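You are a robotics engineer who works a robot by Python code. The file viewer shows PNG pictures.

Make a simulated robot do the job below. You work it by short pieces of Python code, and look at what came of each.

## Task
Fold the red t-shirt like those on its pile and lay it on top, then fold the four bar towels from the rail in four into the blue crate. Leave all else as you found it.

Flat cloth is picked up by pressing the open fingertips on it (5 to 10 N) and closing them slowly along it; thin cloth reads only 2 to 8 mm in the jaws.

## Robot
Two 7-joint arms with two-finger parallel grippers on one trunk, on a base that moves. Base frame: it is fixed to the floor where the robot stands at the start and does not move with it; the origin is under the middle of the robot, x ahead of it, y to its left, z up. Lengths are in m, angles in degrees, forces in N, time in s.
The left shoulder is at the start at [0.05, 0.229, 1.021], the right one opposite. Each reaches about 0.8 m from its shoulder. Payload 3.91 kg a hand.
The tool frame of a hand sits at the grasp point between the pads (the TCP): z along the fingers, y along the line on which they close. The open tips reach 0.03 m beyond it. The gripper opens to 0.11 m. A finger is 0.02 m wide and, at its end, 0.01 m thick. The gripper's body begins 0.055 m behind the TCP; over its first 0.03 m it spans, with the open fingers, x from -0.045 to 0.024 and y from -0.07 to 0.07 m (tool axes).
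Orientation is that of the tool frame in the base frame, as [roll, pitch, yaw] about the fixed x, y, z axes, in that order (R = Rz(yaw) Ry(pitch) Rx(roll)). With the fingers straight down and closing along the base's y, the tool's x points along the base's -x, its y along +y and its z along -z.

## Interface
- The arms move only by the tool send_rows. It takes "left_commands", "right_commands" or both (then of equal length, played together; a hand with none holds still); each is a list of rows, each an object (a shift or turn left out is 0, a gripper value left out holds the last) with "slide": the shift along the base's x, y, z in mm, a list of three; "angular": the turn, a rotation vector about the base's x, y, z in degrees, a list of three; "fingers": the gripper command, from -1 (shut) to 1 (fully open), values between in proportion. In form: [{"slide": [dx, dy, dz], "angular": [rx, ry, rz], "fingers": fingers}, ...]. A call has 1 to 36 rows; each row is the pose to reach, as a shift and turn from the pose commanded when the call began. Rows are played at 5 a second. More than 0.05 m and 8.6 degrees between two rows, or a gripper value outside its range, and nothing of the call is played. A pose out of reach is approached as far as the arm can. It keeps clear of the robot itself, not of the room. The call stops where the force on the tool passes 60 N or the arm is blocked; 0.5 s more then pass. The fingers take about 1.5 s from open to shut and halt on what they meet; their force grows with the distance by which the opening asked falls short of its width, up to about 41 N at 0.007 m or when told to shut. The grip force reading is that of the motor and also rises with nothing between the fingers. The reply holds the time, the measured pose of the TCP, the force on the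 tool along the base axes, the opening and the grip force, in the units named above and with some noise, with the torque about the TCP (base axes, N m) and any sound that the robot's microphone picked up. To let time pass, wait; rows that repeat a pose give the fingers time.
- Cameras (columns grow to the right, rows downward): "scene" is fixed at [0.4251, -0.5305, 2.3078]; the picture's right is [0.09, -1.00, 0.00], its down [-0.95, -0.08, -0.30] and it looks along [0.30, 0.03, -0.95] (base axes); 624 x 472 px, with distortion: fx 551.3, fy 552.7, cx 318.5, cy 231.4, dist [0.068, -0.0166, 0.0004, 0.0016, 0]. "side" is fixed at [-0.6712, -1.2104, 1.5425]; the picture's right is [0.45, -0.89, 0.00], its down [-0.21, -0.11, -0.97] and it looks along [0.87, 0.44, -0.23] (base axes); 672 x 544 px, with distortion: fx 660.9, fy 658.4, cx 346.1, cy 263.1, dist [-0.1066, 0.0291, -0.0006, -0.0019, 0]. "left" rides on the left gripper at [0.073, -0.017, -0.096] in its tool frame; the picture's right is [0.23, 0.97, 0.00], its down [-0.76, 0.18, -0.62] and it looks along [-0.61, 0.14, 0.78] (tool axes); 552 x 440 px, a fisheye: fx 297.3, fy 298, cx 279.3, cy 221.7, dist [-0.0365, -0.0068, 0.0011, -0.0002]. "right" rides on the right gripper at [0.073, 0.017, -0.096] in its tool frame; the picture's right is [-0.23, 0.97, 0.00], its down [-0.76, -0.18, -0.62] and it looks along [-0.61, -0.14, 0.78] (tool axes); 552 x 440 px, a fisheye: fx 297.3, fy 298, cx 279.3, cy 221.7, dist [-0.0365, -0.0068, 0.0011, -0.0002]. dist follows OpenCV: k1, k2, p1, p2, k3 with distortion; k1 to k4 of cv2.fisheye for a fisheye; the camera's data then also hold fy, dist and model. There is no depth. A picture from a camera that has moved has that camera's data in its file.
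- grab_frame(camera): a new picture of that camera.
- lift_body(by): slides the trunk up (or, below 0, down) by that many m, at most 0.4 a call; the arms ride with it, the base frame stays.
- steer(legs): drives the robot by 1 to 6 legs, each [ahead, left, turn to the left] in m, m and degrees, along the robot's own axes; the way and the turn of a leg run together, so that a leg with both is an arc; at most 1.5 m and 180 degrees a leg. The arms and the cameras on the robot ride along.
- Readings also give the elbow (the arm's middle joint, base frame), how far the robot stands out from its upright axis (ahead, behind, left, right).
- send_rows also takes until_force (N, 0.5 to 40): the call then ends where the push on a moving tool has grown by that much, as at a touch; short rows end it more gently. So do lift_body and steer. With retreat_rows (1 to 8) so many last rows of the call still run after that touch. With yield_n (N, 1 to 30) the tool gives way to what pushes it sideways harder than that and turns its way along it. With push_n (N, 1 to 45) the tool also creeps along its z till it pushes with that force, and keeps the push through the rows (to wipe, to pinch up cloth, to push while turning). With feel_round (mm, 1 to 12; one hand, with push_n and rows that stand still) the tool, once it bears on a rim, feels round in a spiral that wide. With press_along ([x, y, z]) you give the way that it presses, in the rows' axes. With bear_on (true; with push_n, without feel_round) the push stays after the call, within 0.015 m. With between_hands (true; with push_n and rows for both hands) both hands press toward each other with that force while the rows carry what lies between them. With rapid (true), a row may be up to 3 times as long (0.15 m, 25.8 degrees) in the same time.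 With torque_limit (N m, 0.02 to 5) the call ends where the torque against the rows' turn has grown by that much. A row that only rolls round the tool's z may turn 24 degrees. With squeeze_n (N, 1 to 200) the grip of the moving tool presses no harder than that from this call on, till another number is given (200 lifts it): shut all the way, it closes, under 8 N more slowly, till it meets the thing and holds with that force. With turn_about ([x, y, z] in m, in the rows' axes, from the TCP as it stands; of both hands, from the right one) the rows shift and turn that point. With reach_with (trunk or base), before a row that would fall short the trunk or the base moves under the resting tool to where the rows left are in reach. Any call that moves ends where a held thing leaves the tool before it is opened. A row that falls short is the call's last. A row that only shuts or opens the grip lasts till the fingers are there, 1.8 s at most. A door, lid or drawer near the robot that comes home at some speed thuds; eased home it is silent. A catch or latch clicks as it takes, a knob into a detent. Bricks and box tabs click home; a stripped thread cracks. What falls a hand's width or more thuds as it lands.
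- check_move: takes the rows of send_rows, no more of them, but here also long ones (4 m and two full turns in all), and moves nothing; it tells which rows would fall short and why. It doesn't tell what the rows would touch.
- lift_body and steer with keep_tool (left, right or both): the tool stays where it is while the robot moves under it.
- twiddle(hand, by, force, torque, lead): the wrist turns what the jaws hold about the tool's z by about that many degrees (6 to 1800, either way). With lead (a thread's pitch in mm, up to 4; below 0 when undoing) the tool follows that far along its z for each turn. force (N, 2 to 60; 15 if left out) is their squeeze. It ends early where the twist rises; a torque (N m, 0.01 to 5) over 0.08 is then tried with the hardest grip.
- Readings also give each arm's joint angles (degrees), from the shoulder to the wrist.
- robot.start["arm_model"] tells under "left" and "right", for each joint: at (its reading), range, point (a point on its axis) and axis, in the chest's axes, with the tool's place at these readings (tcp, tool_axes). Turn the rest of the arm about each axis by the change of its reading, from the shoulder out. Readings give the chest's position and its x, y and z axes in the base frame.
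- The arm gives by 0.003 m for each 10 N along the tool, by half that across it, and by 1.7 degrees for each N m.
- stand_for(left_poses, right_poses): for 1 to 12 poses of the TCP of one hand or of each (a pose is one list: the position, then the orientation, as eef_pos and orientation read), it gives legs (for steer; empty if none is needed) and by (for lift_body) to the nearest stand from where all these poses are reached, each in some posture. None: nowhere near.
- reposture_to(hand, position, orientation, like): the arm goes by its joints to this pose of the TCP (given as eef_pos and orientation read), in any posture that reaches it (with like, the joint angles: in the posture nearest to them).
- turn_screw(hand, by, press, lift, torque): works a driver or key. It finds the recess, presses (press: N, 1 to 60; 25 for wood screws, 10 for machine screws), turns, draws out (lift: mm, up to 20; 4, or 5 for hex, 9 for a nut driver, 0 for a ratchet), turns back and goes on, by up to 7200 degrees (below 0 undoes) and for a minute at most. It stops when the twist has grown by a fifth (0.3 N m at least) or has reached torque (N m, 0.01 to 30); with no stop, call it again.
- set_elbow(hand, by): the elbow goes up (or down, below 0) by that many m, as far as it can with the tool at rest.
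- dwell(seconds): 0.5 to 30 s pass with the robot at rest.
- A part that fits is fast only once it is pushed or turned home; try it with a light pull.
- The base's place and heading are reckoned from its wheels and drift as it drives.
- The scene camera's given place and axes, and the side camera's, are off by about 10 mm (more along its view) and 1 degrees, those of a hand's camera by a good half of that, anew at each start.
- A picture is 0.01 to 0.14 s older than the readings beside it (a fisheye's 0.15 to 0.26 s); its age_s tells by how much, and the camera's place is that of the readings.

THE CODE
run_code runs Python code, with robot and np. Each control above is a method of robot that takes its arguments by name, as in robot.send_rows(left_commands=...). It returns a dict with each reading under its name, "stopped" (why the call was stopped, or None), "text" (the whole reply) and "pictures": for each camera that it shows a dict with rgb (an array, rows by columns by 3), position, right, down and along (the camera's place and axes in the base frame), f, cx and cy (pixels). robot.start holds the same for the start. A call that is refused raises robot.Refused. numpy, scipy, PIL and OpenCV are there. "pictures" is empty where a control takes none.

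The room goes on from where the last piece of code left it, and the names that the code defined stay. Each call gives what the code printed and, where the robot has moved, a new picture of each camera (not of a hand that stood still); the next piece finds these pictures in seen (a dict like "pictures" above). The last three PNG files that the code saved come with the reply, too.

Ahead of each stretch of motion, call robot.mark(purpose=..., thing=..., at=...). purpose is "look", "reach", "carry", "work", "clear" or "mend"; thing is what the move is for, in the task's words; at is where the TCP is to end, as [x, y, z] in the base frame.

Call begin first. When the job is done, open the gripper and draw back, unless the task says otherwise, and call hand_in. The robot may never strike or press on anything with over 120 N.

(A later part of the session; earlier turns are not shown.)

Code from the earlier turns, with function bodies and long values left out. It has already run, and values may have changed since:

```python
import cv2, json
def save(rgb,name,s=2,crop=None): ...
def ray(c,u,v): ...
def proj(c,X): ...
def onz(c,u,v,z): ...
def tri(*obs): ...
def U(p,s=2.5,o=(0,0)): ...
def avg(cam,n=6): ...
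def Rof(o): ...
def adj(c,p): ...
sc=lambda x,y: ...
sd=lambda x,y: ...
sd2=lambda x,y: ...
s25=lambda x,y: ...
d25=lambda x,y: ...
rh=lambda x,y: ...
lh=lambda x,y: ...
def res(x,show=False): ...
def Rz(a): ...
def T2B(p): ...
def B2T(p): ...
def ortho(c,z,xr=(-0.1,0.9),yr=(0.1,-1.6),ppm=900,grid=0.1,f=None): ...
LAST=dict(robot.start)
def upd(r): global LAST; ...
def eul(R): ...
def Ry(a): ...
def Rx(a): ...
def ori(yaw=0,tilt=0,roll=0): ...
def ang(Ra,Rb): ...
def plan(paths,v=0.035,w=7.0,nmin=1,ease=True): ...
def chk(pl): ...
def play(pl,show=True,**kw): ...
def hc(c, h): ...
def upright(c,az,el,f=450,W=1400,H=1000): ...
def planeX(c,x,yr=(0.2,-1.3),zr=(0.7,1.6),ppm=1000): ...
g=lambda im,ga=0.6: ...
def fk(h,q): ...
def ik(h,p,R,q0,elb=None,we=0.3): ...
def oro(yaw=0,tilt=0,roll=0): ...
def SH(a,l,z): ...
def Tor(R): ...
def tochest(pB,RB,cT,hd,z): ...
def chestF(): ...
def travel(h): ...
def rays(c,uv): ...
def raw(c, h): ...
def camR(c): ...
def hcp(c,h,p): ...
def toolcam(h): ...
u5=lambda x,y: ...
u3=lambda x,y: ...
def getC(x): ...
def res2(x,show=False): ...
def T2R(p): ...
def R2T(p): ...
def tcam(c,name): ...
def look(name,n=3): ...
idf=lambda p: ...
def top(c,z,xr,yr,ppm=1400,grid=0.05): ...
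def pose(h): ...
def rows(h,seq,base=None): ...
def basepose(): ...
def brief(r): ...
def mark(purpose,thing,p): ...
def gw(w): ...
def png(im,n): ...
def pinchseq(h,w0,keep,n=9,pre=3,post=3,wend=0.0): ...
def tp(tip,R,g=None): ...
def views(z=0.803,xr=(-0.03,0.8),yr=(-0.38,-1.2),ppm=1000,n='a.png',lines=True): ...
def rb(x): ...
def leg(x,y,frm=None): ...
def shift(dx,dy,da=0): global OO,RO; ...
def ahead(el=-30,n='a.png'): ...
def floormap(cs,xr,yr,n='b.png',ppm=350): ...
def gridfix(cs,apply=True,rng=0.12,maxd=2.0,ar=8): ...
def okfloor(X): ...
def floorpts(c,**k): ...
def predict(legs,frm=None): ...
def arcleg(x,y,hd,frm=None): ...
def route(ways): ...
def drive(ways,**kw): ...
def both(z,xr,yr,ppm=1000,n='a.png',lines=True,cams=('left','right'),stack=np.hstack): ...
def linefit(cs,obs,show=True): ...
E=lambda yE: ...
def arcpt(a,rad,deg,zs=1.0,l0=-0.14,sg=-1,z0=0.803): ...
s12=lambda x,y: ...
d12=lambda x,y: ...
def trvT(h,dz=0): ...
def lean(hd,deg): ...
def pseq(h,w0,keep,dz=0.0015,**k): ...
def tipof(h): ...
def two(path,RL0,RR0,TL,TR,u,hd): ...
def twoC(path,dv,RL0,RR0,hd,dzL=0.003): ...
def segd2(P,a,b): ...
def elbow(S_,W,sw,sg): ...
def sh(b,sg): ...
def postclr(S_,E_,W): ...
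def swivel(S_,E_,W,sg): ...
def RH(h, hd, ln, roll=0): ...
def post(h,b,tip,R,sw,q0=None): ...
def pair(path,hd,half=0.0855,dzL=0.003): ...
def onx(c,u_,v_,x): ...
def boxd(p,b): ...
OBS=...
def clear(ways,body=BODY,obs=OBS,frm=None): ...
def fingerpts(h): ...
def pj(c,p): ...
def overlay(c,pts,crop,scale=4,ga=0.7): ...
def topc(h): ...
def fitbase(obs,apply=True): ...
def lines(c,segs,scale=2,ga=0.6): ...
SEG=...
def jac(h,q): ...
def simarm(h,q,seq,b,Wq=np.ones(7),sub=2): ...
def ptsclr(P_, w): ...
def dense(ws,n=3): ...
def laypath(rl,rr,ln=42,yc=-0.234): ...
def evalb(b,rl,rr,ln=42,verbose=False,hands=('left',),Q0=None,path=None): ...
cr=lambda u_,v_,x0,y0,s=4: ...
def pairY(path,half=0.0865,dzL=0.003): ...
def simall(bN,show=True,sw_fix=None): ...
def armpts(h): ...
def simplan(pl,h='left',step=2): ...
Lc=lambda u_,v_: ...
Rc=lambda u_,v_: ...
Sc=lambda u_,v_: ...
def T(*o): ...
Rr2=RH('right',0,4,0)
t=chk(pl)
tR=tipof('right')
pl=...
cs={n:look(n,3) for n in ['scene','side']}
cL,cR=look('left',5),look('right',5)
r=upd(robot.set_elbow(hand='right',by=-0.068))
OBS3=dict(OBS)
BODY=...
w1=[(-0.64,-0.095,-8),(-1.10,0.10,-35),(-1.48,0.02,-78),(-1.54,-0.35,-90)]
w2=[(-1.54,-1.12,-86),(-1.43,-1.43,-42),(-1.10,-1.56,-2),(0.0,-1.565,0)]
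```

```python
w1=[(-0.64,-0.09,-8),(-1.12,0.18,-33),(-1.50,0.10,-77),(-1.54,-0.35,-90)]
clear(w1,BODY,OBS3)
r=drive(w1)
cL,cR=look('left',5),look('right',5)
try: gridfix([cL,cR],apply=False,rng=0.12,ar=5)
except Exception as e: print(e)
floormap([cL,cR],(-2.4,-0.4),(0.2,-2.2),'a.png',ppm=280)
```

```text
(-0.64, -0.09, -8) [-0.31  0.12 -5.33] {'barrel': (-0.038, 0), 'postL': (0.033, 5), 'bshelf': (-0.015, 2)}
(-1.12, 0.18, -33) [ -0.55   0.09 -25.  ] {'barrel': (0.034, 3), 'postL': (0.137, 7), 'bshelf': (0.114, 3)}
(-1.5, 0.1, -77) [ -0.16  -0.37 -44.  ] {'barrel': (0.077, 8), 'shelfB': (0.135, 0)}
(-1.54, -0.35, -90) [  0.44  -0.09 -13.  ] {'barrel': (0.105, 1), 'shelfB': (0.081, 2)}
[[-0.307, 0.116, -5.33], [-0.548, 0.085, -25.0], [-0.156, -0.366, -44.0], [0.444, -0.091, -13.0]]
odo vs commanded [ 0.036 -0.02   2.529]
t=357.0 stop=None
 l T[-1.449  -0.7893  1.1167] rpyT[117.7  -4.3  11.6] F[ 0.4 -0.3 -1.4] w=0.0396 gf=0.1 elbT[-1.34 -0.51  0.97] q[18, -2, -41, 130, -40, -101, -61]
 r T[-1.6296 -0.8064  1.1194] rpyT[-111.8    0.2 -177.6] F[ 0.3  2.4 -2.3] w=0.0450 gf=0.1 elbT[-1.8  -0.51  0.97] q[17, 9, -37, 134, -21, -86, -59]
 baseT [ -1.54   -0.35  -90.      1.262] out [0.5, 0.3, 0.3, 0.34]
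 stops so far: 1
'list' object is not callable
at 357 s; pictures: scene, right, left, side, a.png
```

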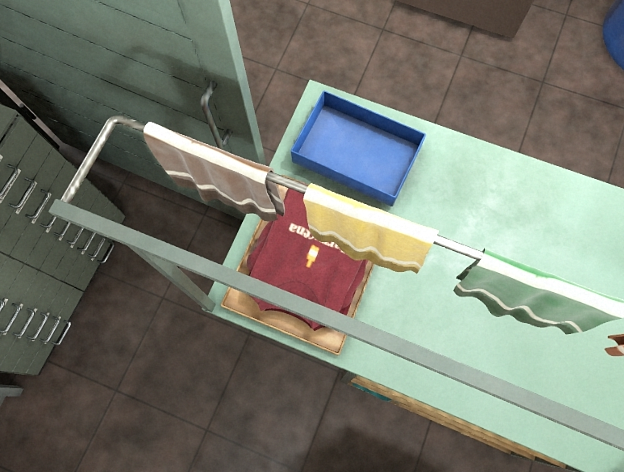

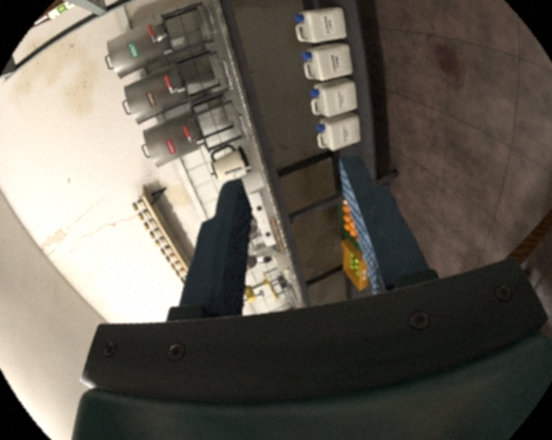

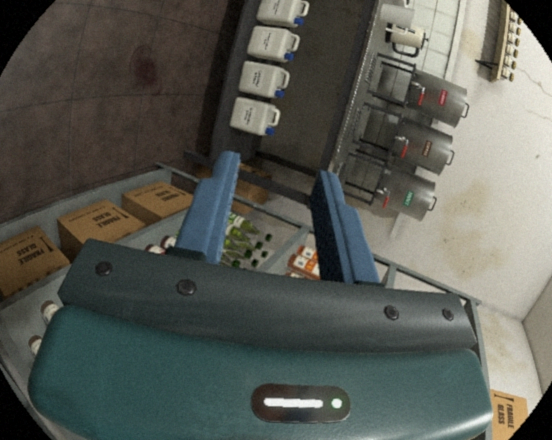

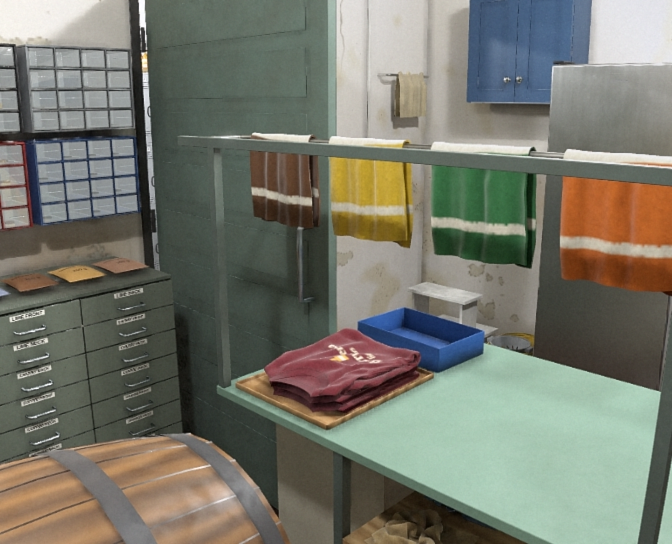

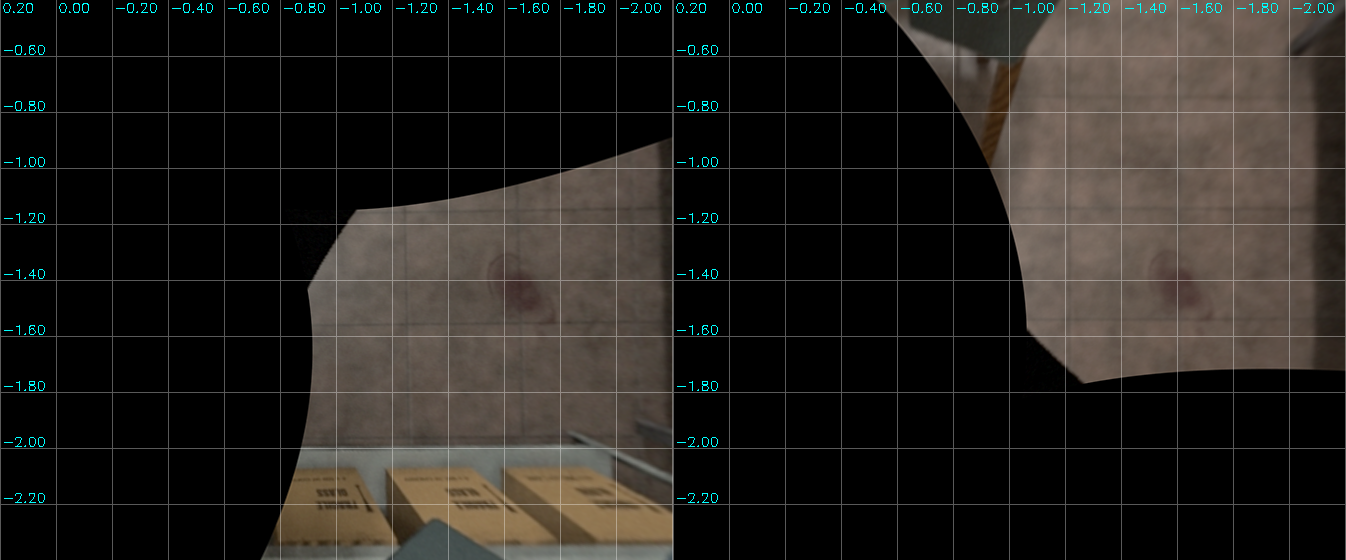

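```python
def back(c,d,z):
    D=d@np.array([c['right'],c['down'],c['along']]); return c['position']+D*((z-c['position'][2])/D[:,2])[:,None]
print(back(cL,rays(cL,np.array([[100.,60.]])),0),onz(cL,100,60,0))
x=gridfix([cL,cR],apply=False,rng=0.12,ar=5)
import types
# check that no helper refers to a name that has been rebound to a non-callable
for n_,f_ in list(globals().items()):
    if isinstance(f_,types.FunctionType) and f_.__globals__ is globals():
        used=set(f_.__code__.co_names)
        for c_ in f_.__code__.co_consts:
            if isinstance(c_,types.CodeType): used|=set(c_.co_names)
        bad=[m for m in used if m in ('T','A','k','u','b','path','end','cr','Lc','Rc','Sc','x','w','t','q','a','h','s','o','obs','ways','P_','c0','w1','w2','tl','tr','t0','ro','ln','hd','bx','by','cz') and m!='T']
        if bad: print(n_,bad)
```

```text
[[-1.3927 -1.369   0.    ]] [-1.3927 -1.369   0.    ]
gridfix dx,dy,da [-0.0018  0.0342 -0.7905] tilts [ 0.55 -0.46 -0.87  0.35] support 598 293 inl 1016 of 1542
ik ['x']
rb ['obs']
gridfix ['x']
linefit ['x']
fitbase ['x']
at 357 s; pictures: none, as the robot has not moved
```

```python
shift(*x[:3])
r=drive([(-1.54,-1.12,-86),(-1.43,-1.43,-42),(-1.10,-1.555,-2),(-0.55,-1.565,0)])
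cL,cR=look('left',5),look('right',5)
x=gridfix([cL,cR],apply=False,rng=0.12,ar=5)
floormap([cL,cR],(-0.6,1.8),(-0.4,-2.4),'a.png',ppm=280)
```

```text
[[0.804, -0.021, 4.791], [0.335, -0.038, 44.0], [0.36, 0.008, 40.0], [0.55, -0.0, 2.0]]
odo vs commanded [-0.023 -0.025 -3.013]
t=367.9 stop=None
 l T[-0.1104 -1.4738  1.1165] rpyT[117.7  -4.3 101.7] F[ 0.1  0.1 -1.3] w=0.0396 gf=0.0 elbT[-0.39 -1.36  0.97] q[18, -2, -41, 130, -40, -101, -61]
 r T[-0.0935 -1.6544  1.1194] rpyT[-111.8    0.2  -87.6] F[-2.1  0.  -2.6] w=0.0450 gf=0.1 elbT[-0.39 -1.83  0.97] q[17, 9, -37, 134, -21, -86, -59]
 baseT [-0.55  -1.565 -0.     1.261] out [0.5, 0.3, 0.3, 0.34]
 stops so far: 1
gridfix dx,dy,da [-0.019  -0.0004 -0.5773] tilts [ 0.48  0.92 -0.28 -0.49] support 405 607 inl 1214 of 1856
at 368 s; pictures: scene, right, left, side, a.png
```

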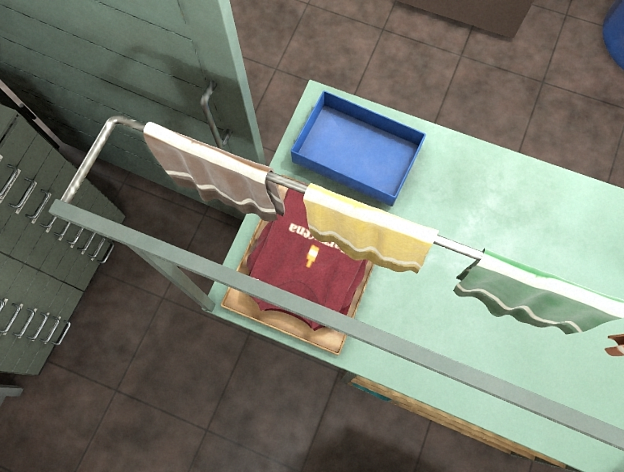

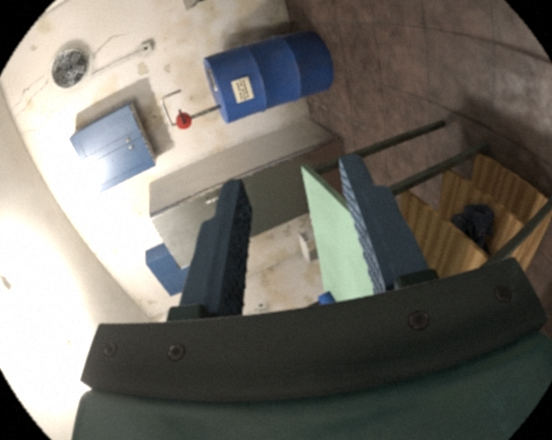

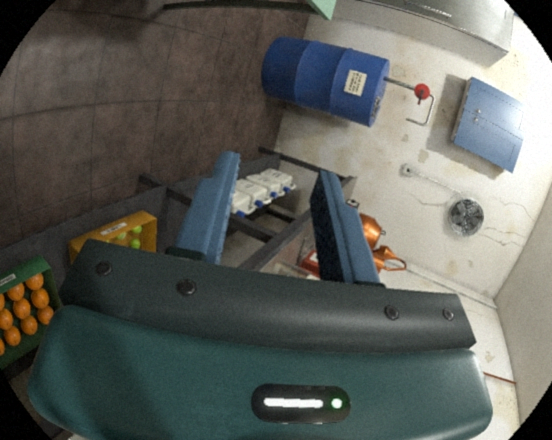

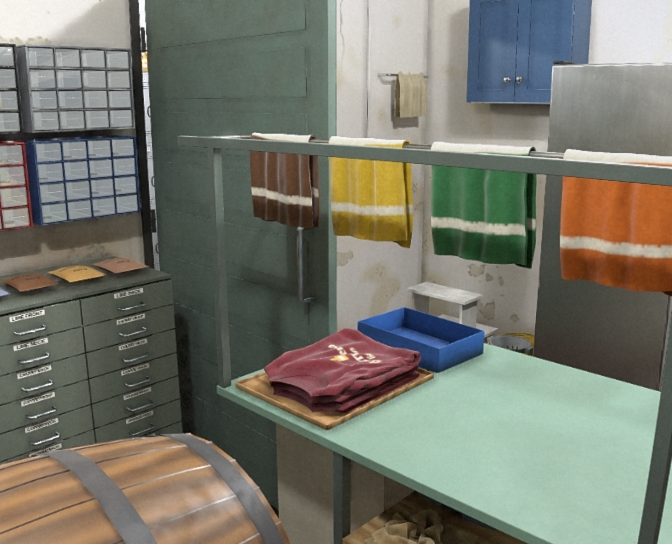

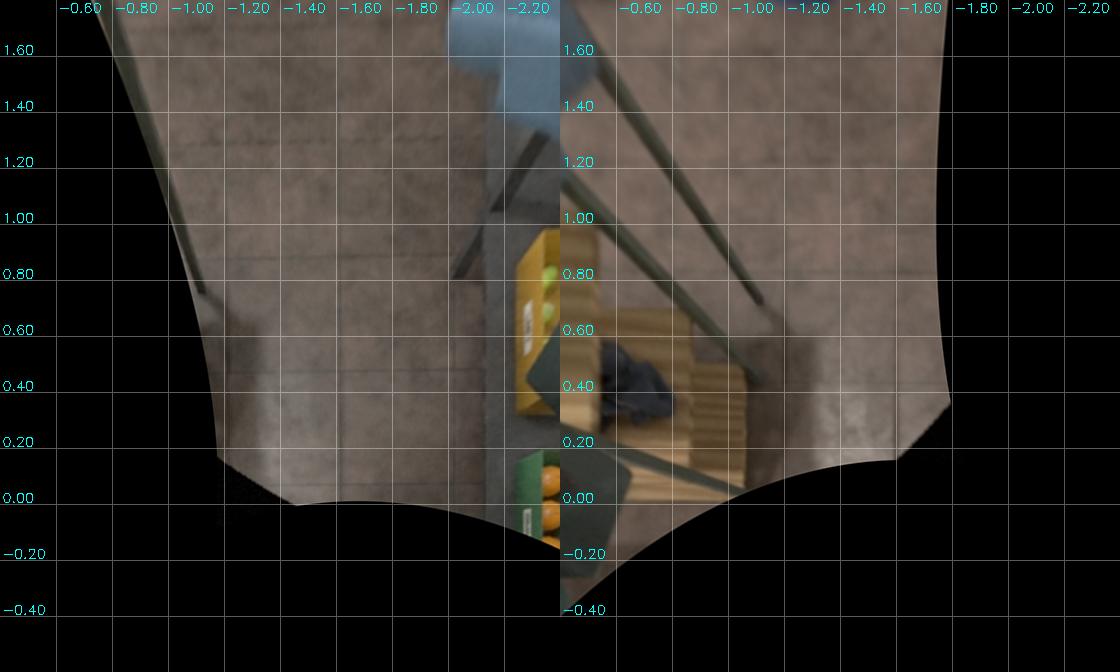

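```python
shift(*x[:3])
OBS4=dict(OBS3); OBS4.update({'legF':(0.735,0.765,-1.14,-1.11),'legM':(0.435,0.465,-1.14,-1.11),'ped':(0.18,0.76,-0.41,0),'fridge':(1.8,9,-9,9)})
w3=[(0.62,-1.555,6),(1.03,-1.46,52),(1.19,-1.22,98),(1.18,-1.0,143),(1.05,-0.84,187)]
clear(w3,BODY[:3],OBS4)
r=drive(w3)
cs={n:look(n,3) for n in ['scene','side','left','right']}
x=gridfix([cs['left'],cs['right']],apply=False,rng=0.12,ar=5) if False else None
P_=topc('left')+topc('right')
print([pj(cs['scene'],p).round(1) for p in P_])
png(overlay(cs['scene'],P_,(424,100,624,320),4),'a.png')
SEG2=SEG+[((0.768,0,0.799),(0.768,-1.148,0.799)),((0,-1.148,0.799),(0.768,-1.148,0.799)),((0.012,-1.12,0.8),(0.012,-1.12,1.43))]
png(np.hstack([lines(cs['left'],SEG2,1.5),lines(cs['right'],SEG2,1.5)]),'c.png')
```

```text
(0.62, -1.555, 6) [ 1.19 -0.05  6.58] {'counter': (0.085, 2), 'postR': (0.122, 1), 'legF': (0.113, 1), 'legM': (0.104, 1)}
(1.03, -1.46, 52) [ 0.42 -0.12 46.  ] {'counter': (0.112, 0), 'legF': (0.088, 1), 'legM': (0.138, 0)}
(1.19, -1.22, 98) [ 0.28 -0.09 46.  ] {'legF': (0.091, 1)}
(1.18, -1.0, 143) [ 0.2  -0.11 45.  ] {'legF': (0.111, 1)}
(1.05, -0.84, 187) [ 0.17 -0.12 44.  ] {'legF': (0.088, 0)}
[[1.189, -0.046, 6.577], [0.416, -0.119, 46.0], [0.281, -0.095, 46.0], [0.2, -0.106, 45.0], [0.171, -0.124, 44.0]]
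odo vs commanded [ 0.038  0.013 -7.396]
t=382.6 stop=None
 l T[ 0.6248 -0.9838  1.1167] rpyT[117.6  -4.3 -71.4] F[ 0.  -0.3 -1.3] w=0.0396 gf=0.0 elbT[ 0.92 -1.06  0.97] q[18, -2, -41, 130, -40, -101, -61]
 r T[ 0.5862 -0.8066  1.1195] rpyT[-111.7    0.2   99.4] F[ 2.2 -0.2 -2.5] w=0.0450 gf=0.0 elbT[ 0.86 -0.6   0.97] q[17, 9, -37, 134, -21, -86, -59]
 baseT [   1.05    -0.84  -173.       1.262] out [0.5, 0.3, 0.3, 0.34]
 stops so far: 1
[array([687.9, 206.3]), array([698. , 206.5]), array([601.3, 191.1]), array([610.7, 192.8])]
at 383 s; pictures: scene, right, left, side, a.png, c.png
```

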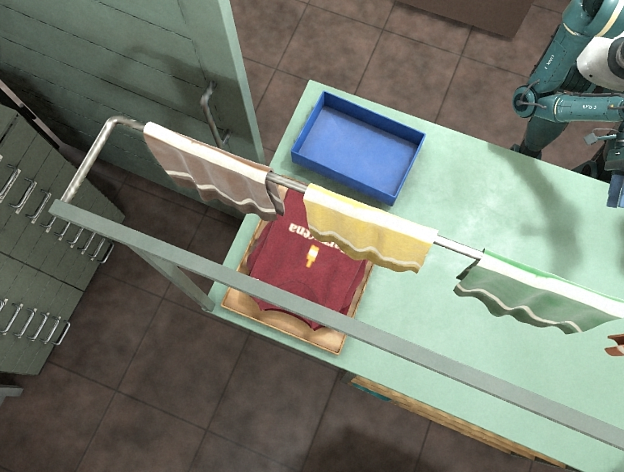

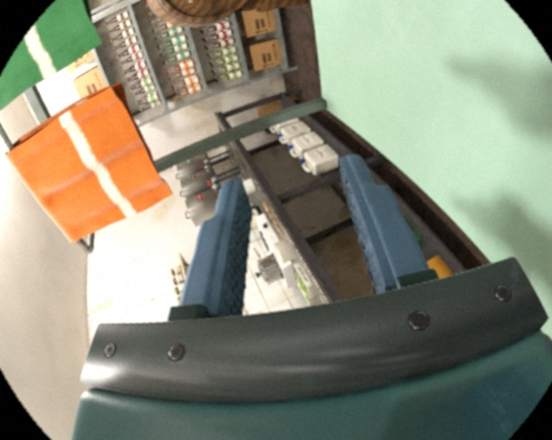

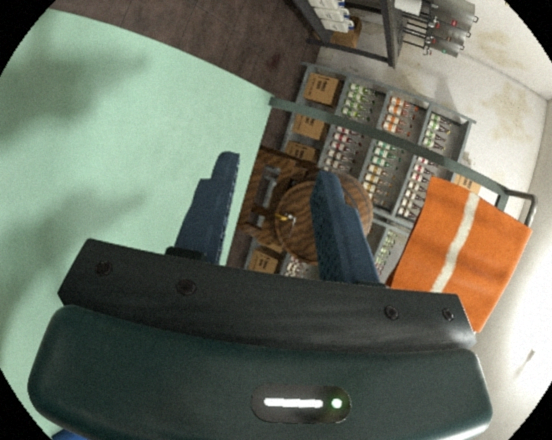

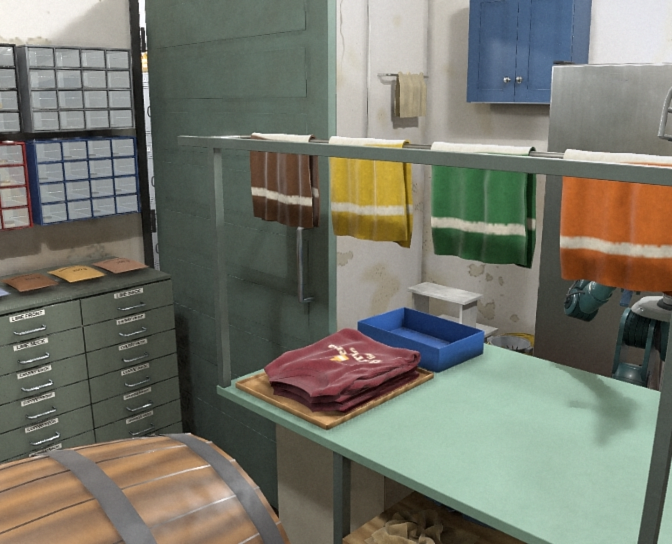

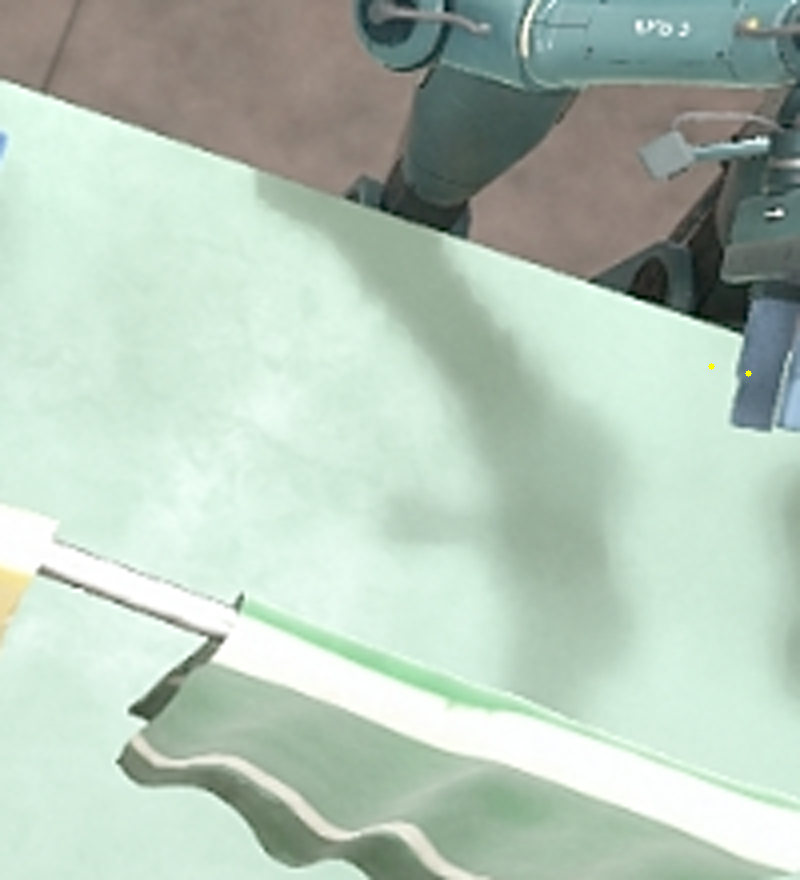

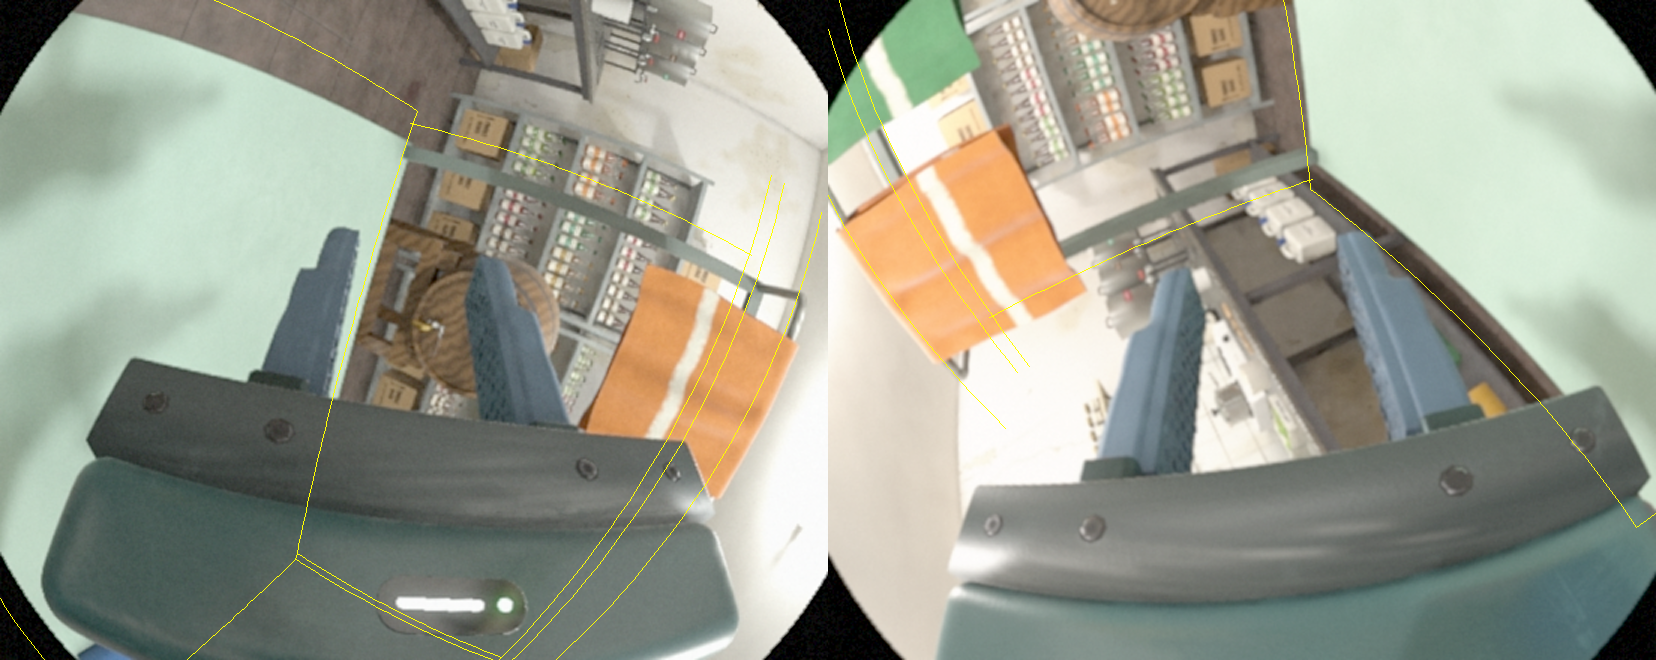

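```python
l_=lambda u_,v_:(u_/1.5-.5,v_/1.5-.5); r_=lambda u_,v_:((u_-828)/1.5-.5,v_/1.5-.5)
def edgepts(c,uv0,uv1,n=8,half=8):
    """sub-pixel strongest edge across the segment"""
    from scipy.ndimage import map_coordinates,gaussian_filter
    im=gaussian_filter(c['rgb'][:,:,1].astype(float),0.7); out=[]
    a,b_=np.array(uv0),np.array(uv1); d=(b_-a)/np.linalg.norm(b_-a); nn=np.array([-d[1],d[0]])
    for s in np.linspace(0,1,n):
        p=a+(b_-a)*s; ts=np.arange(-half,half+.01,.25); v=map_coordinates(im,[p[1]+ts*nn[1],p[0]+ts*nn[0]],order=1)
        i=np.abs(np.gradient(v)).argmax(); out.append(tuple(p+ts[i]*nn))
    return out
X_,Y_,Z_=np.eye(3)
eR=lambda yE:(0.4,yE,0.799)
oL=[(uv,eR,X_) for uv in edgepts(cs['left'],l_(70,17),l_(220,52),3)+edgepts(cs['left'],l_(240,60),l_(385,128),3)]+[(uv,(0,-0.9,0.799),Y_) for uv in edgepts(cs['left'],l_(398,175),l_(343,380),5,5)]+[(l_(*uv),(0.012,-1.12,1.1),Z_) for uv in [(430,160),(560,198),(640,230)]]
oR=[(uv,(0,-0.9,0.799),Y_) for uv in edgepts(cs['right'],r_(1295,20),r_(1309,140),4,5)]+[(uv,eR,X_) for uv in edgepts(cs['right'],r_(1335,180),r_(1450,275),3)+edgepts(cs['right'],r_(1470,295),r_(1555,388),3)]+[(r_(*uv),(0.012,-1.12,1.1),Z_) for uv in [(1290,165),(1180,200),(1080,238)]]
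xx,cc=linefit([cs['left'],cs['right']],[oL,oR])
p,R=pose('right'); w_=LAST['right_gripper_width']; lowtip=p+R@np.array([0,-np.sign(R[2,1])*(w_/2+0.005),0.03])
b=np.array([*basepose()[:2],0]); lt=Rz(xx[2])@(lowtip-b)+b+[xx[0],xx[1],0]
print(lt,onz(cs['scene'],*cr(752,429,424,100),lt[2]))
```

```text
[ 0.0008 -0.0244  1.3883 -1.1378] [[ 0.0003  0.0022 -0.0015 -0.7345 -0.4873 -0.0573]
 [-0.0003 -0.0022  0.0033  0.7053  1.014  -0.0449]] [ 0.5  0.1  0.6 -0.4 -1.2 -0.8 -0.1 -0.3  0.2  0.   0.1 -0.1 -0.3 -0.1  0.1 -0.  -0.1  0.1 -2.8  0.6  0.2 -0.1 -0.6  0.8  1.2  1.7 -0.1 -0.2 -0.2
  0.   0.9  0.1  0.5 -0.  -0.1  0.3 -0.   2.7  0.4 -2.3]
[ 0.5689 -0.8457  1.0829] [ 0.547  -0.853   1.0829]
at 383 s; pictures: none, as the robot has not moved
```

```python
shift(-0.018,-0.028,1.4); print(np.round(basepose(),3))
cs={n:look(n,6) for n in ['scene','side','left','right']}
def zoom(c,crop,s=4,ga=0.8): 
    x0,y0,x1,y1=crop; return cv2.resize(g(c['rgb'][y0:y1,x0:x1],ga),None,fx=s,fy=s,interpolation=cv2.INTER_CUBIC)
png(np.hstack([zoom(cs['left'],(372,150,552,350)),zoom(cs['right'],(0,60,190,260))]),'a.png')
png(zoom(cs['side'],(240,120,672,300),4),'b.png')
png(zoom(cs['scene'],(100,100,624,370),3,1.3),'c.png')
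```

```text
[   1.032   -0.868 -171.6      1.262]
at 383 s; pictures: a.png, b.png, c.png
```

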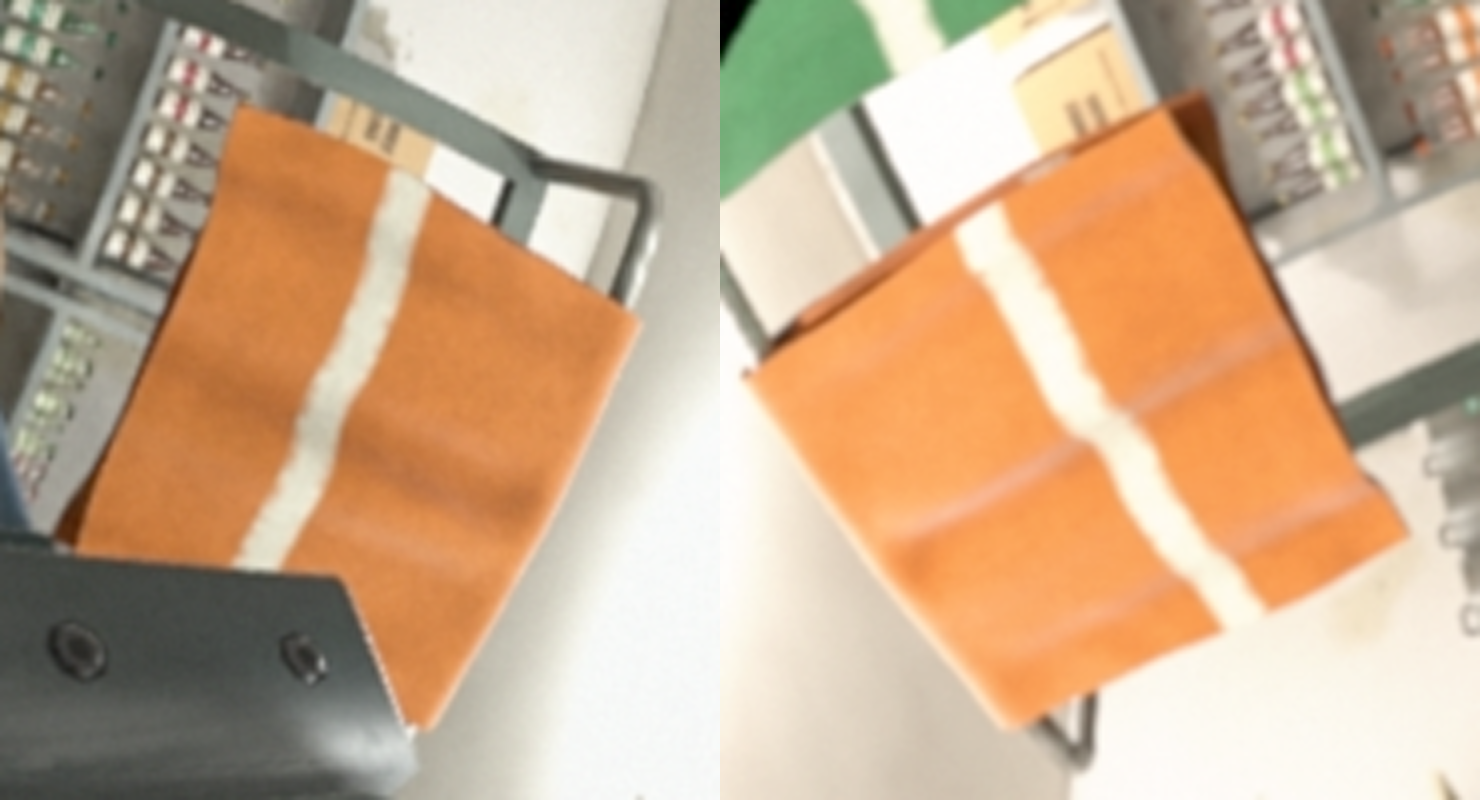

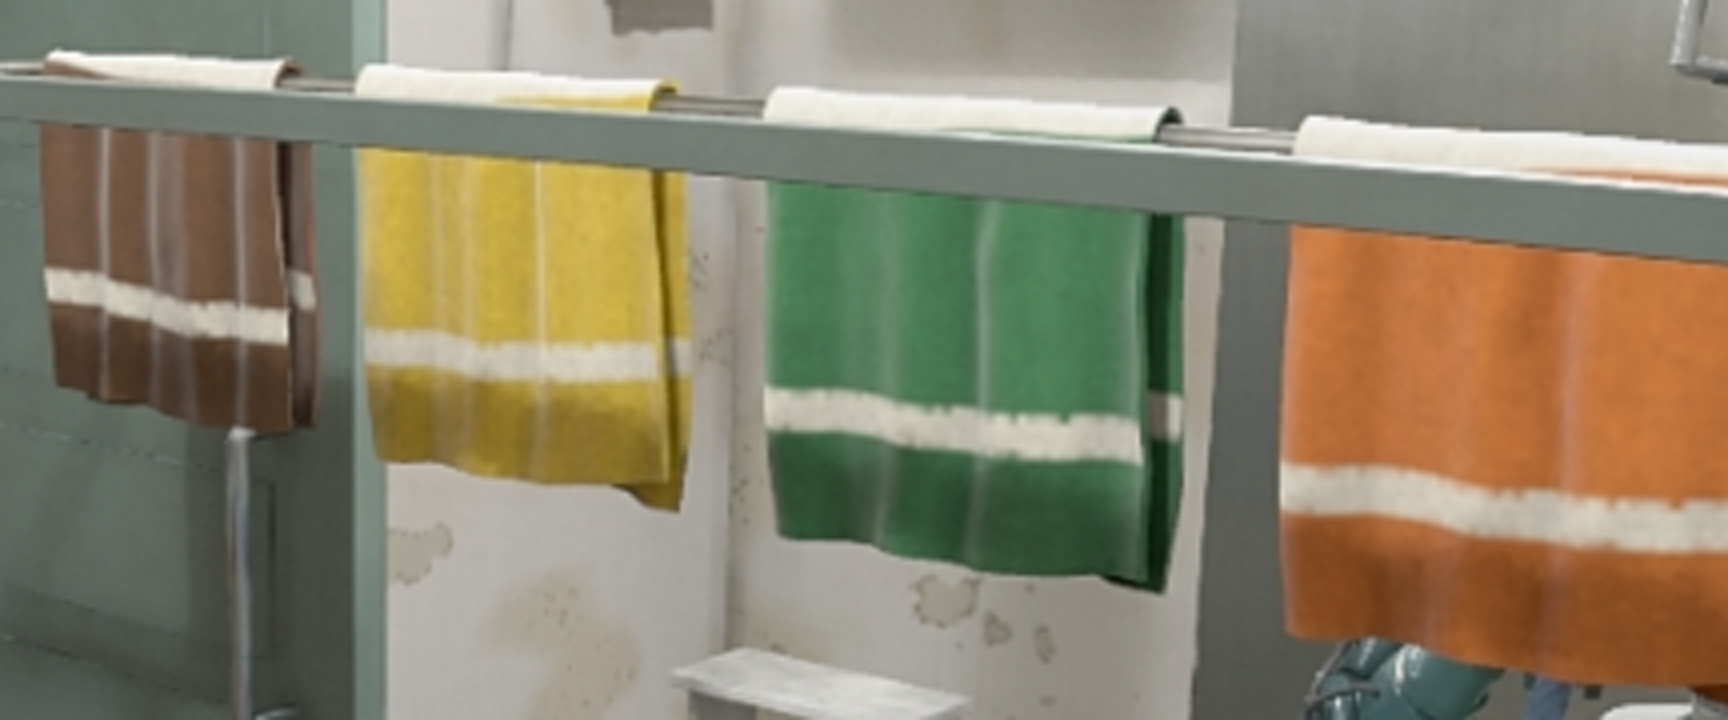

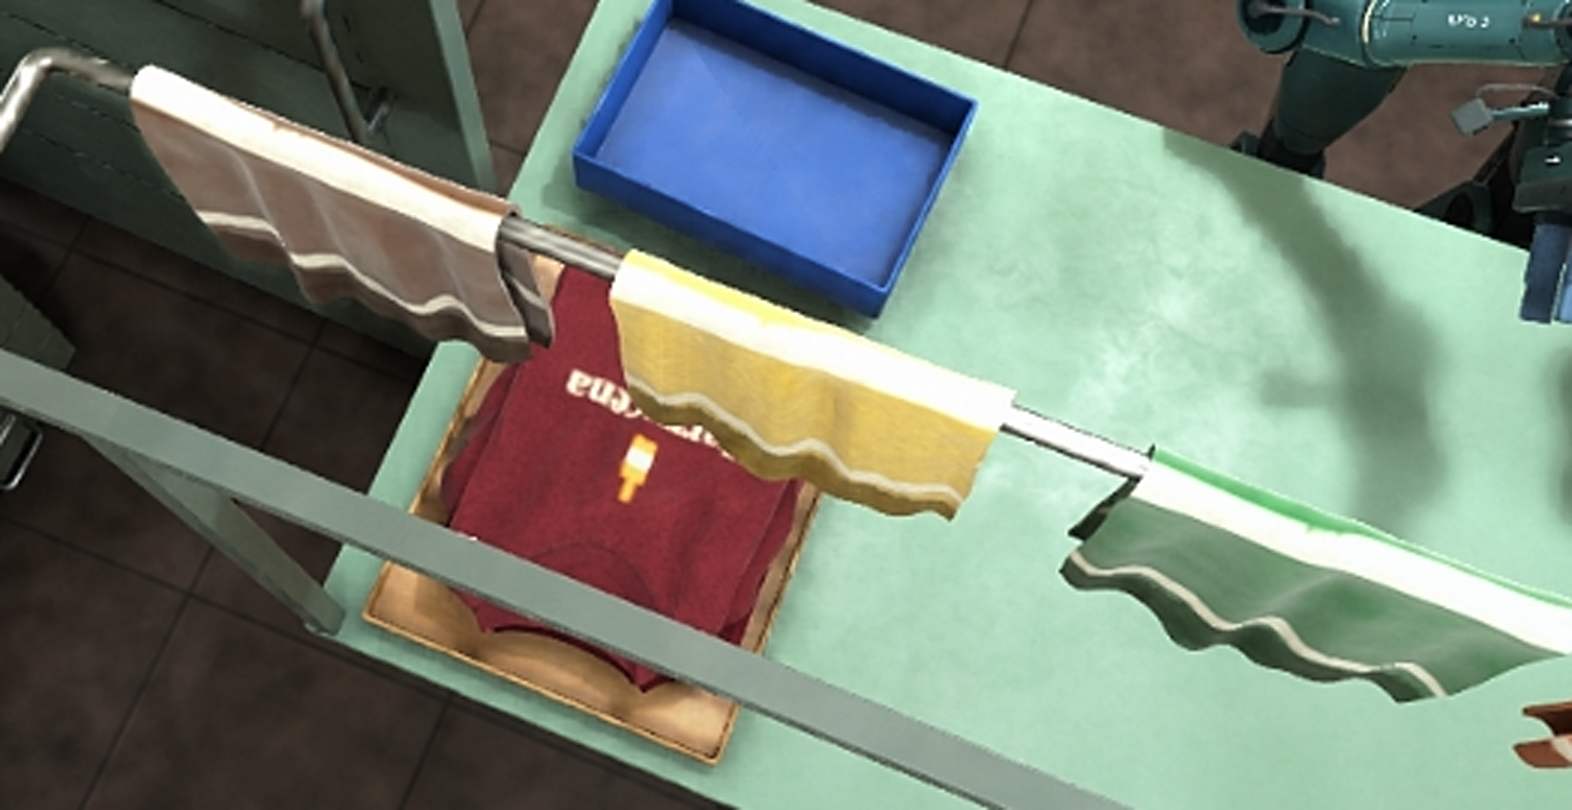

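```python
La=lambda u_,v_:(cs['left'],*cr(u_,v_,372,150)); Ra=lambda u_,v_:(cs['right'],*cr(u_-720,v_,0,60)); Sa=lambda u_,v_:(cs['side'],*cr(u_,v_,240,120)); Ca=lambda u_,v_:(cs['scene'],*cr(u_,v_,100,100,3))
def TT(*o):
    X,e=tri(*o); return X.round(3),np.round(e,4)
print('orange F-half bottom -y',TT(La(238,102),Ra(1410,535)))
print('orange top -y',TT(La(642,322),Ra(1012,730)))
print('orange top +y',TT(La(428,730),Ra(742,375)), 'with side',TT(La(428,730),Ra(742,375),Sa(1310,117)))
print('orange N-half bottom +y',TT(Ra(1207,90),Sa(1290,635)),TT(Sa(1290,635),Ca(1514,750)))
print('orange F-half bottom +y',TT(Ra(1168,108),Ca(1522,706)))
print('rail between y/g',TT(Sa(762,108),Ca(1143,465)),TT(Sa(668,103),Ca(1008,418)),TT(Sa(355,87),Ca(618,266)),TT(Sa(285,83),Ca(508,231)))
for nm,uv,y_ in [('green N',(1147,582),-0.775),('green F',(1165,594),-0.775),('yellow N',(668,483),-0.475),('yellow F',(680,513),-0.475),('brown N',(292,431),-0.18),('brown F',(318,427),-0.18)]:
    o,d=ray(*Sa(*uv)); print(nm,(o+d*(y_-o[1])/d[1]).round(3))
print('green N +y',TT(Sa(780,538),Ca(1060,572)),'green F +y',onz(*Ca(1070,530),1.215))
print('brown N -y',TT(Sa(292,431),Ca(531,358)),'brown F -y',TT(Sa(318,427),Ca(551,343)),'yellow N -y',TT(Sa(668,483),Ca(953,518)))
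for nm,uv in [('brown+',(147,68)),('brown-',(513,207)),('yel+',(627,258)),('yel-',(1012,400)),('green+',(1152,458))]: print(nm,onz(*Ca(*uv),1.46).round(3))
```

```text
orange F-half bottom -y (array([ 0.196, -1.076,  1.224]), array([0.0065, 0.0065]))
orange top -y (array([ 0.194, -1.074,  1.463]), array([0.0096, 0.0096]))
orange top +y (array([ 0.183, -0.841,  1.47 ]), array([0.0091, 0.0091])) with side (array([ 0.193, -0.843,  1.463]), array([0.01  , 0.0091, 0.0021]))
orange N-half bottom +y (array([ 0.215, -0.844,  1.211]), array([0.0013, 0.0013])) (array([ 0.186, -0.854,  1.219]), array([0.0021, 0.0021]))
orange F-half bottom +y (array([ 0.21 , -0.846,  1.227]), array([0.0016, 0.0016]))
rail between y/g (array([ 0.191, -0.542,  1.451]), array([0.0029, 0.0029])) (array([ 0.194, -0.472,  1.449]), array([0.0017, 0.0017])) (array([ 0.194, -0.24 ,  1.449]), array([0.0033, 0.0033])) (array([ 0.192, -0.177,  1.448]), array([0.0005, 0.0005]))
green N [ 0.196 -0.775  1.231]
green F [ 0.216 -0.775  1.221]
yellow N [ 0.198 -0.475  1.237]
yellow F [ 0.21  -0.475  1.217]
brown N [ 0.191 -0.18   1.229]
brown F [ 0.214 -0.18   1.229]
green N +y (array([ 0.188, -0.558,  1.219]), array([0.002, 0.002])) green F +y [ 0.2176 -0.5543  1.215 ]
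brown N -y (array([ 0.193, -0.175,  1.228]), array([0.0018, 0.0018])) brown F -y (array([ 0.208, -0.184,  1.23 ]), array([0.0018, 0.0018])) yellow N -y (array([ 0.191, -0.479,  1.238]), array([0.0016, 0.0016]))
brown+ [0.204 0.049 1.46 ]
brown- [ 0.203 -0.177  1.46 ]
yel+ [ 0.198 -0.247  1.46 ]
yel- [ 0.199 -0.468  1.46 ]
green+ [ 0.195 -0.546  1.46 ]
at 383 s; pictures: none, as the robot has not moved
```

```python
def railpose(yc,pen,ln=80,half=0.086,g_=None,dz=(0,0),dx=(0,0),RX=0.193,RZ=1.449):
    out={}
    for h,sg,i in (('left',-1,0),('right',1,1)):
        R=RH(h,180,ln); out[h]=tp(np.array([RX+dx[i],yc+sg*half,RZ+dz[i]])+pen*R[:,2],R,g_)
    return out
K=(0.96,-0.84,186)
for b in [(*K,1.283)]:
    sq={h:dense([(np.array([b[0],b[1],b[3]])+Rz(b[2])@fk(h,np.array(LAST[h+'_joint angles']))[0],Rz(b[2])@fk(h,np.array(LAST[h+'_joint angles']))[1],None),railpose(-0.958,-0.06)[h],railpose(-0.958,0.013)[h]],5) for h in ('left','right')}
    for h in sq:
        o=simarm(h,np.array(LAST[h+'_joint angles']),sq[h],b)
        for q_,P_ in o[4::5]: print(h,q_.round(),P_[3].round(2),P_[5].round(2))
mark('reach','orange bar towel',(0.25,-0.958,1.455))
r=drive([K])
r=upd(robot.lift_body(by=0.021)); brief(r)
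```

```text
left [ 79.  -5.  -7.  73.   0. -72. -84.] [ 0.63 -1.07  1.24] [ 0.47 -1.04  1.5 ]
left [ 87.  -6.  -7.  47.   1. -55. -84.] [ 0.62 -1.07  1.29] [ 0.4  -1.04  1.48]
right [ 83. -14. -22.  66. -17. -77. -61.] [ 0.6  -0.73  1.27] [ 0.47 -0.87  1.5 ]
right [ 92. -14. -20.  40. -17. -59. -57.] [ 0.6  -0.73  1.31] [ 0.4  -0.87  1.49]
[[0.068, -0.037, -2.4]]
odo vs commanded [0.001 0.001 0.023]
t=383.9 stop=None
 l T[ 0.5318 -0.9773  1.1167] rpyT[117.7  -4.3 -72.4] F[-0.3 -0.4 -1.5] w=0.0396 gf=0.0 elbT[ 0.82 -1.06  0.97] q[18, -2, -41, 130, -40, -101, -61]
 r T[ 0.4962 -0.7994  1.1194] rpyT[-111.8    0.2   98.4] F[ 2.3 -0.1 -2.4] w=0.0450 gf=0.0 elbT[ 0.78 -0.6   0.97] q[17, 9, -37, 134, -21, -86, -59]
 baseT [   0.959   -0.841 -174.023    1.261] out [0.5, 0.3, 0.3, 0.34]
 stops so far: 1
t=384.9 stop=None
 l T[ 0.5317 -0.9774  1.1374] rpyT[117.7  -4.4 -72.4] F[ 0.2 -0.4 -1.3] w=0.0396 gf=0.1 elbT[ 0.82 -1.06  0.99] q[18, -2, -41, 130, -40, -101, -61]
 r T[ 0.4958 -0.7997  1.1402] rpyT[-111.8    0.2   98.4] F[ 2.7 -0.1 -2.4] w=0.0450 gf=0.1 elbT[ 0.78 -0.6   0.99] q[17, 9, -37, 134, -21, -86, -58]
 baseT [   0.959   -0.841 -174.029    1.283] out [0.5, 0.3, 0.3, 0.34]
 stops so far: 1
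at 385 s; pictures: scene, right, left, side
```

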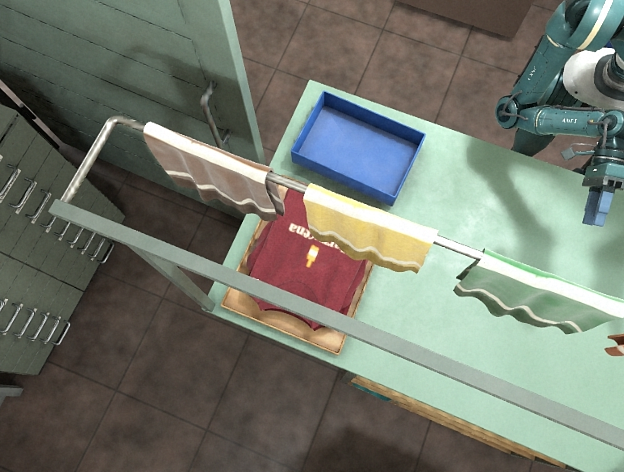

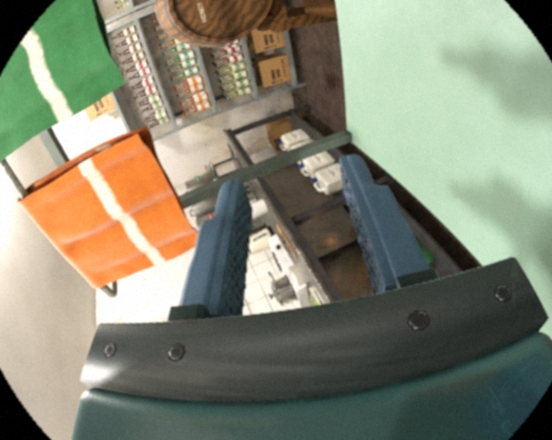

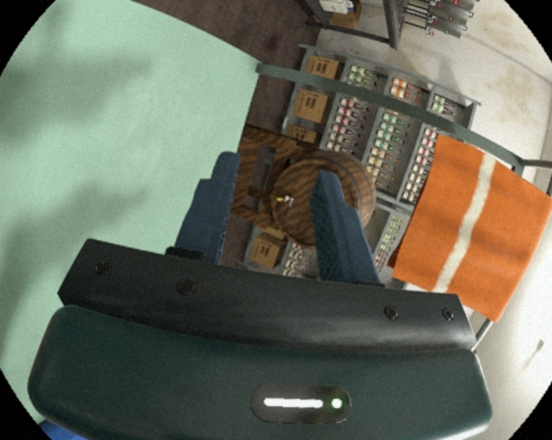

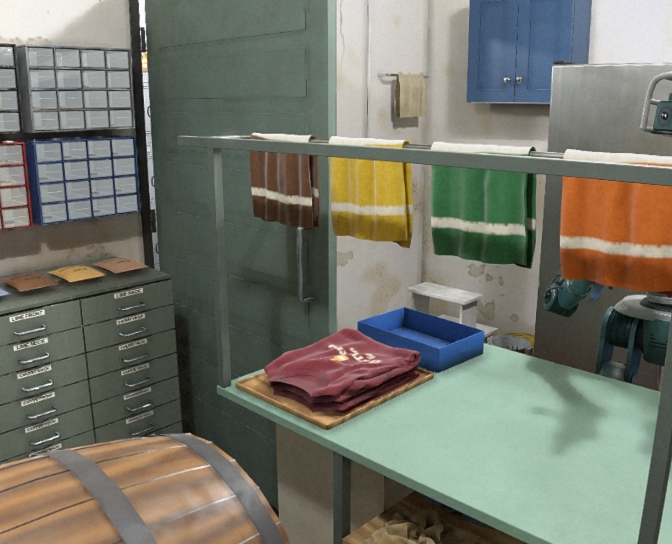

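```python
pre=railpose(-0.958,-0.05,g_=gw(0.034)); mid=railpose(-0.95,0,ln=82,g_=gw(0.034),RX=0.35,RZ=1.35)
pl=plan({h:[mid[h],pre[h]] for h in pre},v=0.035,w=6); simplan(pl,'left',4); simplan(pl,'right',4); t=chk(pl); print(t)
if t.startswith('every'): r=play(pl)
cs={n:look(n,5) for n in ['left','right']}
RAIL=[((0.193,0.1,1.449),(0.193,-1.2,1.449))]
png(lines(cs['left'],RAIL,2,0.8),'a.png'); png(lines(cs['right'],RAIL,2,0.8),'b.png')
```

```text
l 0 [  20.   -2.  -40.  131.  -38. -100.  -63.] [ 0.811 -1.061  0.997] [ 0.69 -0.93  1.24] 11 [1.297 1.245 1.238 1.072 1.034 1.139]
l 4 [ 36.  -2. -24. 126. -18. -93. -73.] [ 0.735 -1.076  1.044] [ 0.63 -0.99  1.31] 12 [1.297 1.213 1.206 1.094 1.035 1.148]
l 8 [ 53.  -1. -13. 109.  -1. -80. -79.] [ 0.674 -1.091  1.113] [ 0.56 -1.04  1.39] 11 [1.297 1.192 1.185 1.098 1.023 1.142]
l 12 [ 77.  -3. -10.  76.   2. -72. -81.] [ 0.627 -1.085  1.231] [ 0.47 -1.04  1.48] 10 [1.297 1.163 1.156 1.064 1.003 1.116]
l 13 [ 80.  -4. -10.  71.   2. -70. -82.] [ 0.625 -1.083  1.248] [ 0.46 -1.04  1.5 ] 10 [1.297 1.16  1.153 1.06  1.001 1.113]
r 0 [ 20.   7. -38. 133. -22. -87. -59.] [ 0.765 -0.606  0.997] [ 0.67 -0.78  1.22] 18 
r 4 [ 39.  -5. -36. 121. -26. -93. -62.] [ 0.684 -0.677  1.054] [ 0.63 -0.83  1.31] 19 
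r 8 [ 58. -11. -31. 101. -26. -88. -61.] [ 0.629 -0.714  1.135] [ 0.56 -0.86  1.39] 21 
r 12 [ 80. -14. -21.  69. -19. -77. -62.] [ 0.598 -0.731  1.251] [ 0.47 -0.87  1.48] 20 
r 13 [ 84. -14. -20.  63. -18. -75. -62.] [ 0.597 -0.732  1.268] [ 0.46 -0.87  1.5 ] 20 
every row is in reach
t=388.1 stop=None
 l T[ 0.2718 -1.0441  1.4638] rpyT[100.    0.1 -89.9] F[ 0.9 -0.5 -1.3] w=0.0336 gf=0.1 elbT[ 0.62 -1.08  1.25] q[80, -3, -10, 70, 3, -70, -81]
 r T[ 0.2721 -0.8716  1.463 ] rpyT[-99.9  -0.1  89.9] F[ 2.6  0.2 -2.7] w=0.0342 gf=0.1 elbT[ 0.59 -0.72  1.27] q[84, -12, -24, 63, -15, -76, -60]
 baseT [   0.959   -0.841 -174.029    1.283] out [0.74, 0.3, 0.3, 0.3]
 left joints allow a turn about the tool's z of: [170.0, -270.0] | right joints allow a turn about the tool's z of: [240.0, -160.0] | stops so far: 1
at 388 s; pictures: scene, right, left, side, a.png, b.png
```

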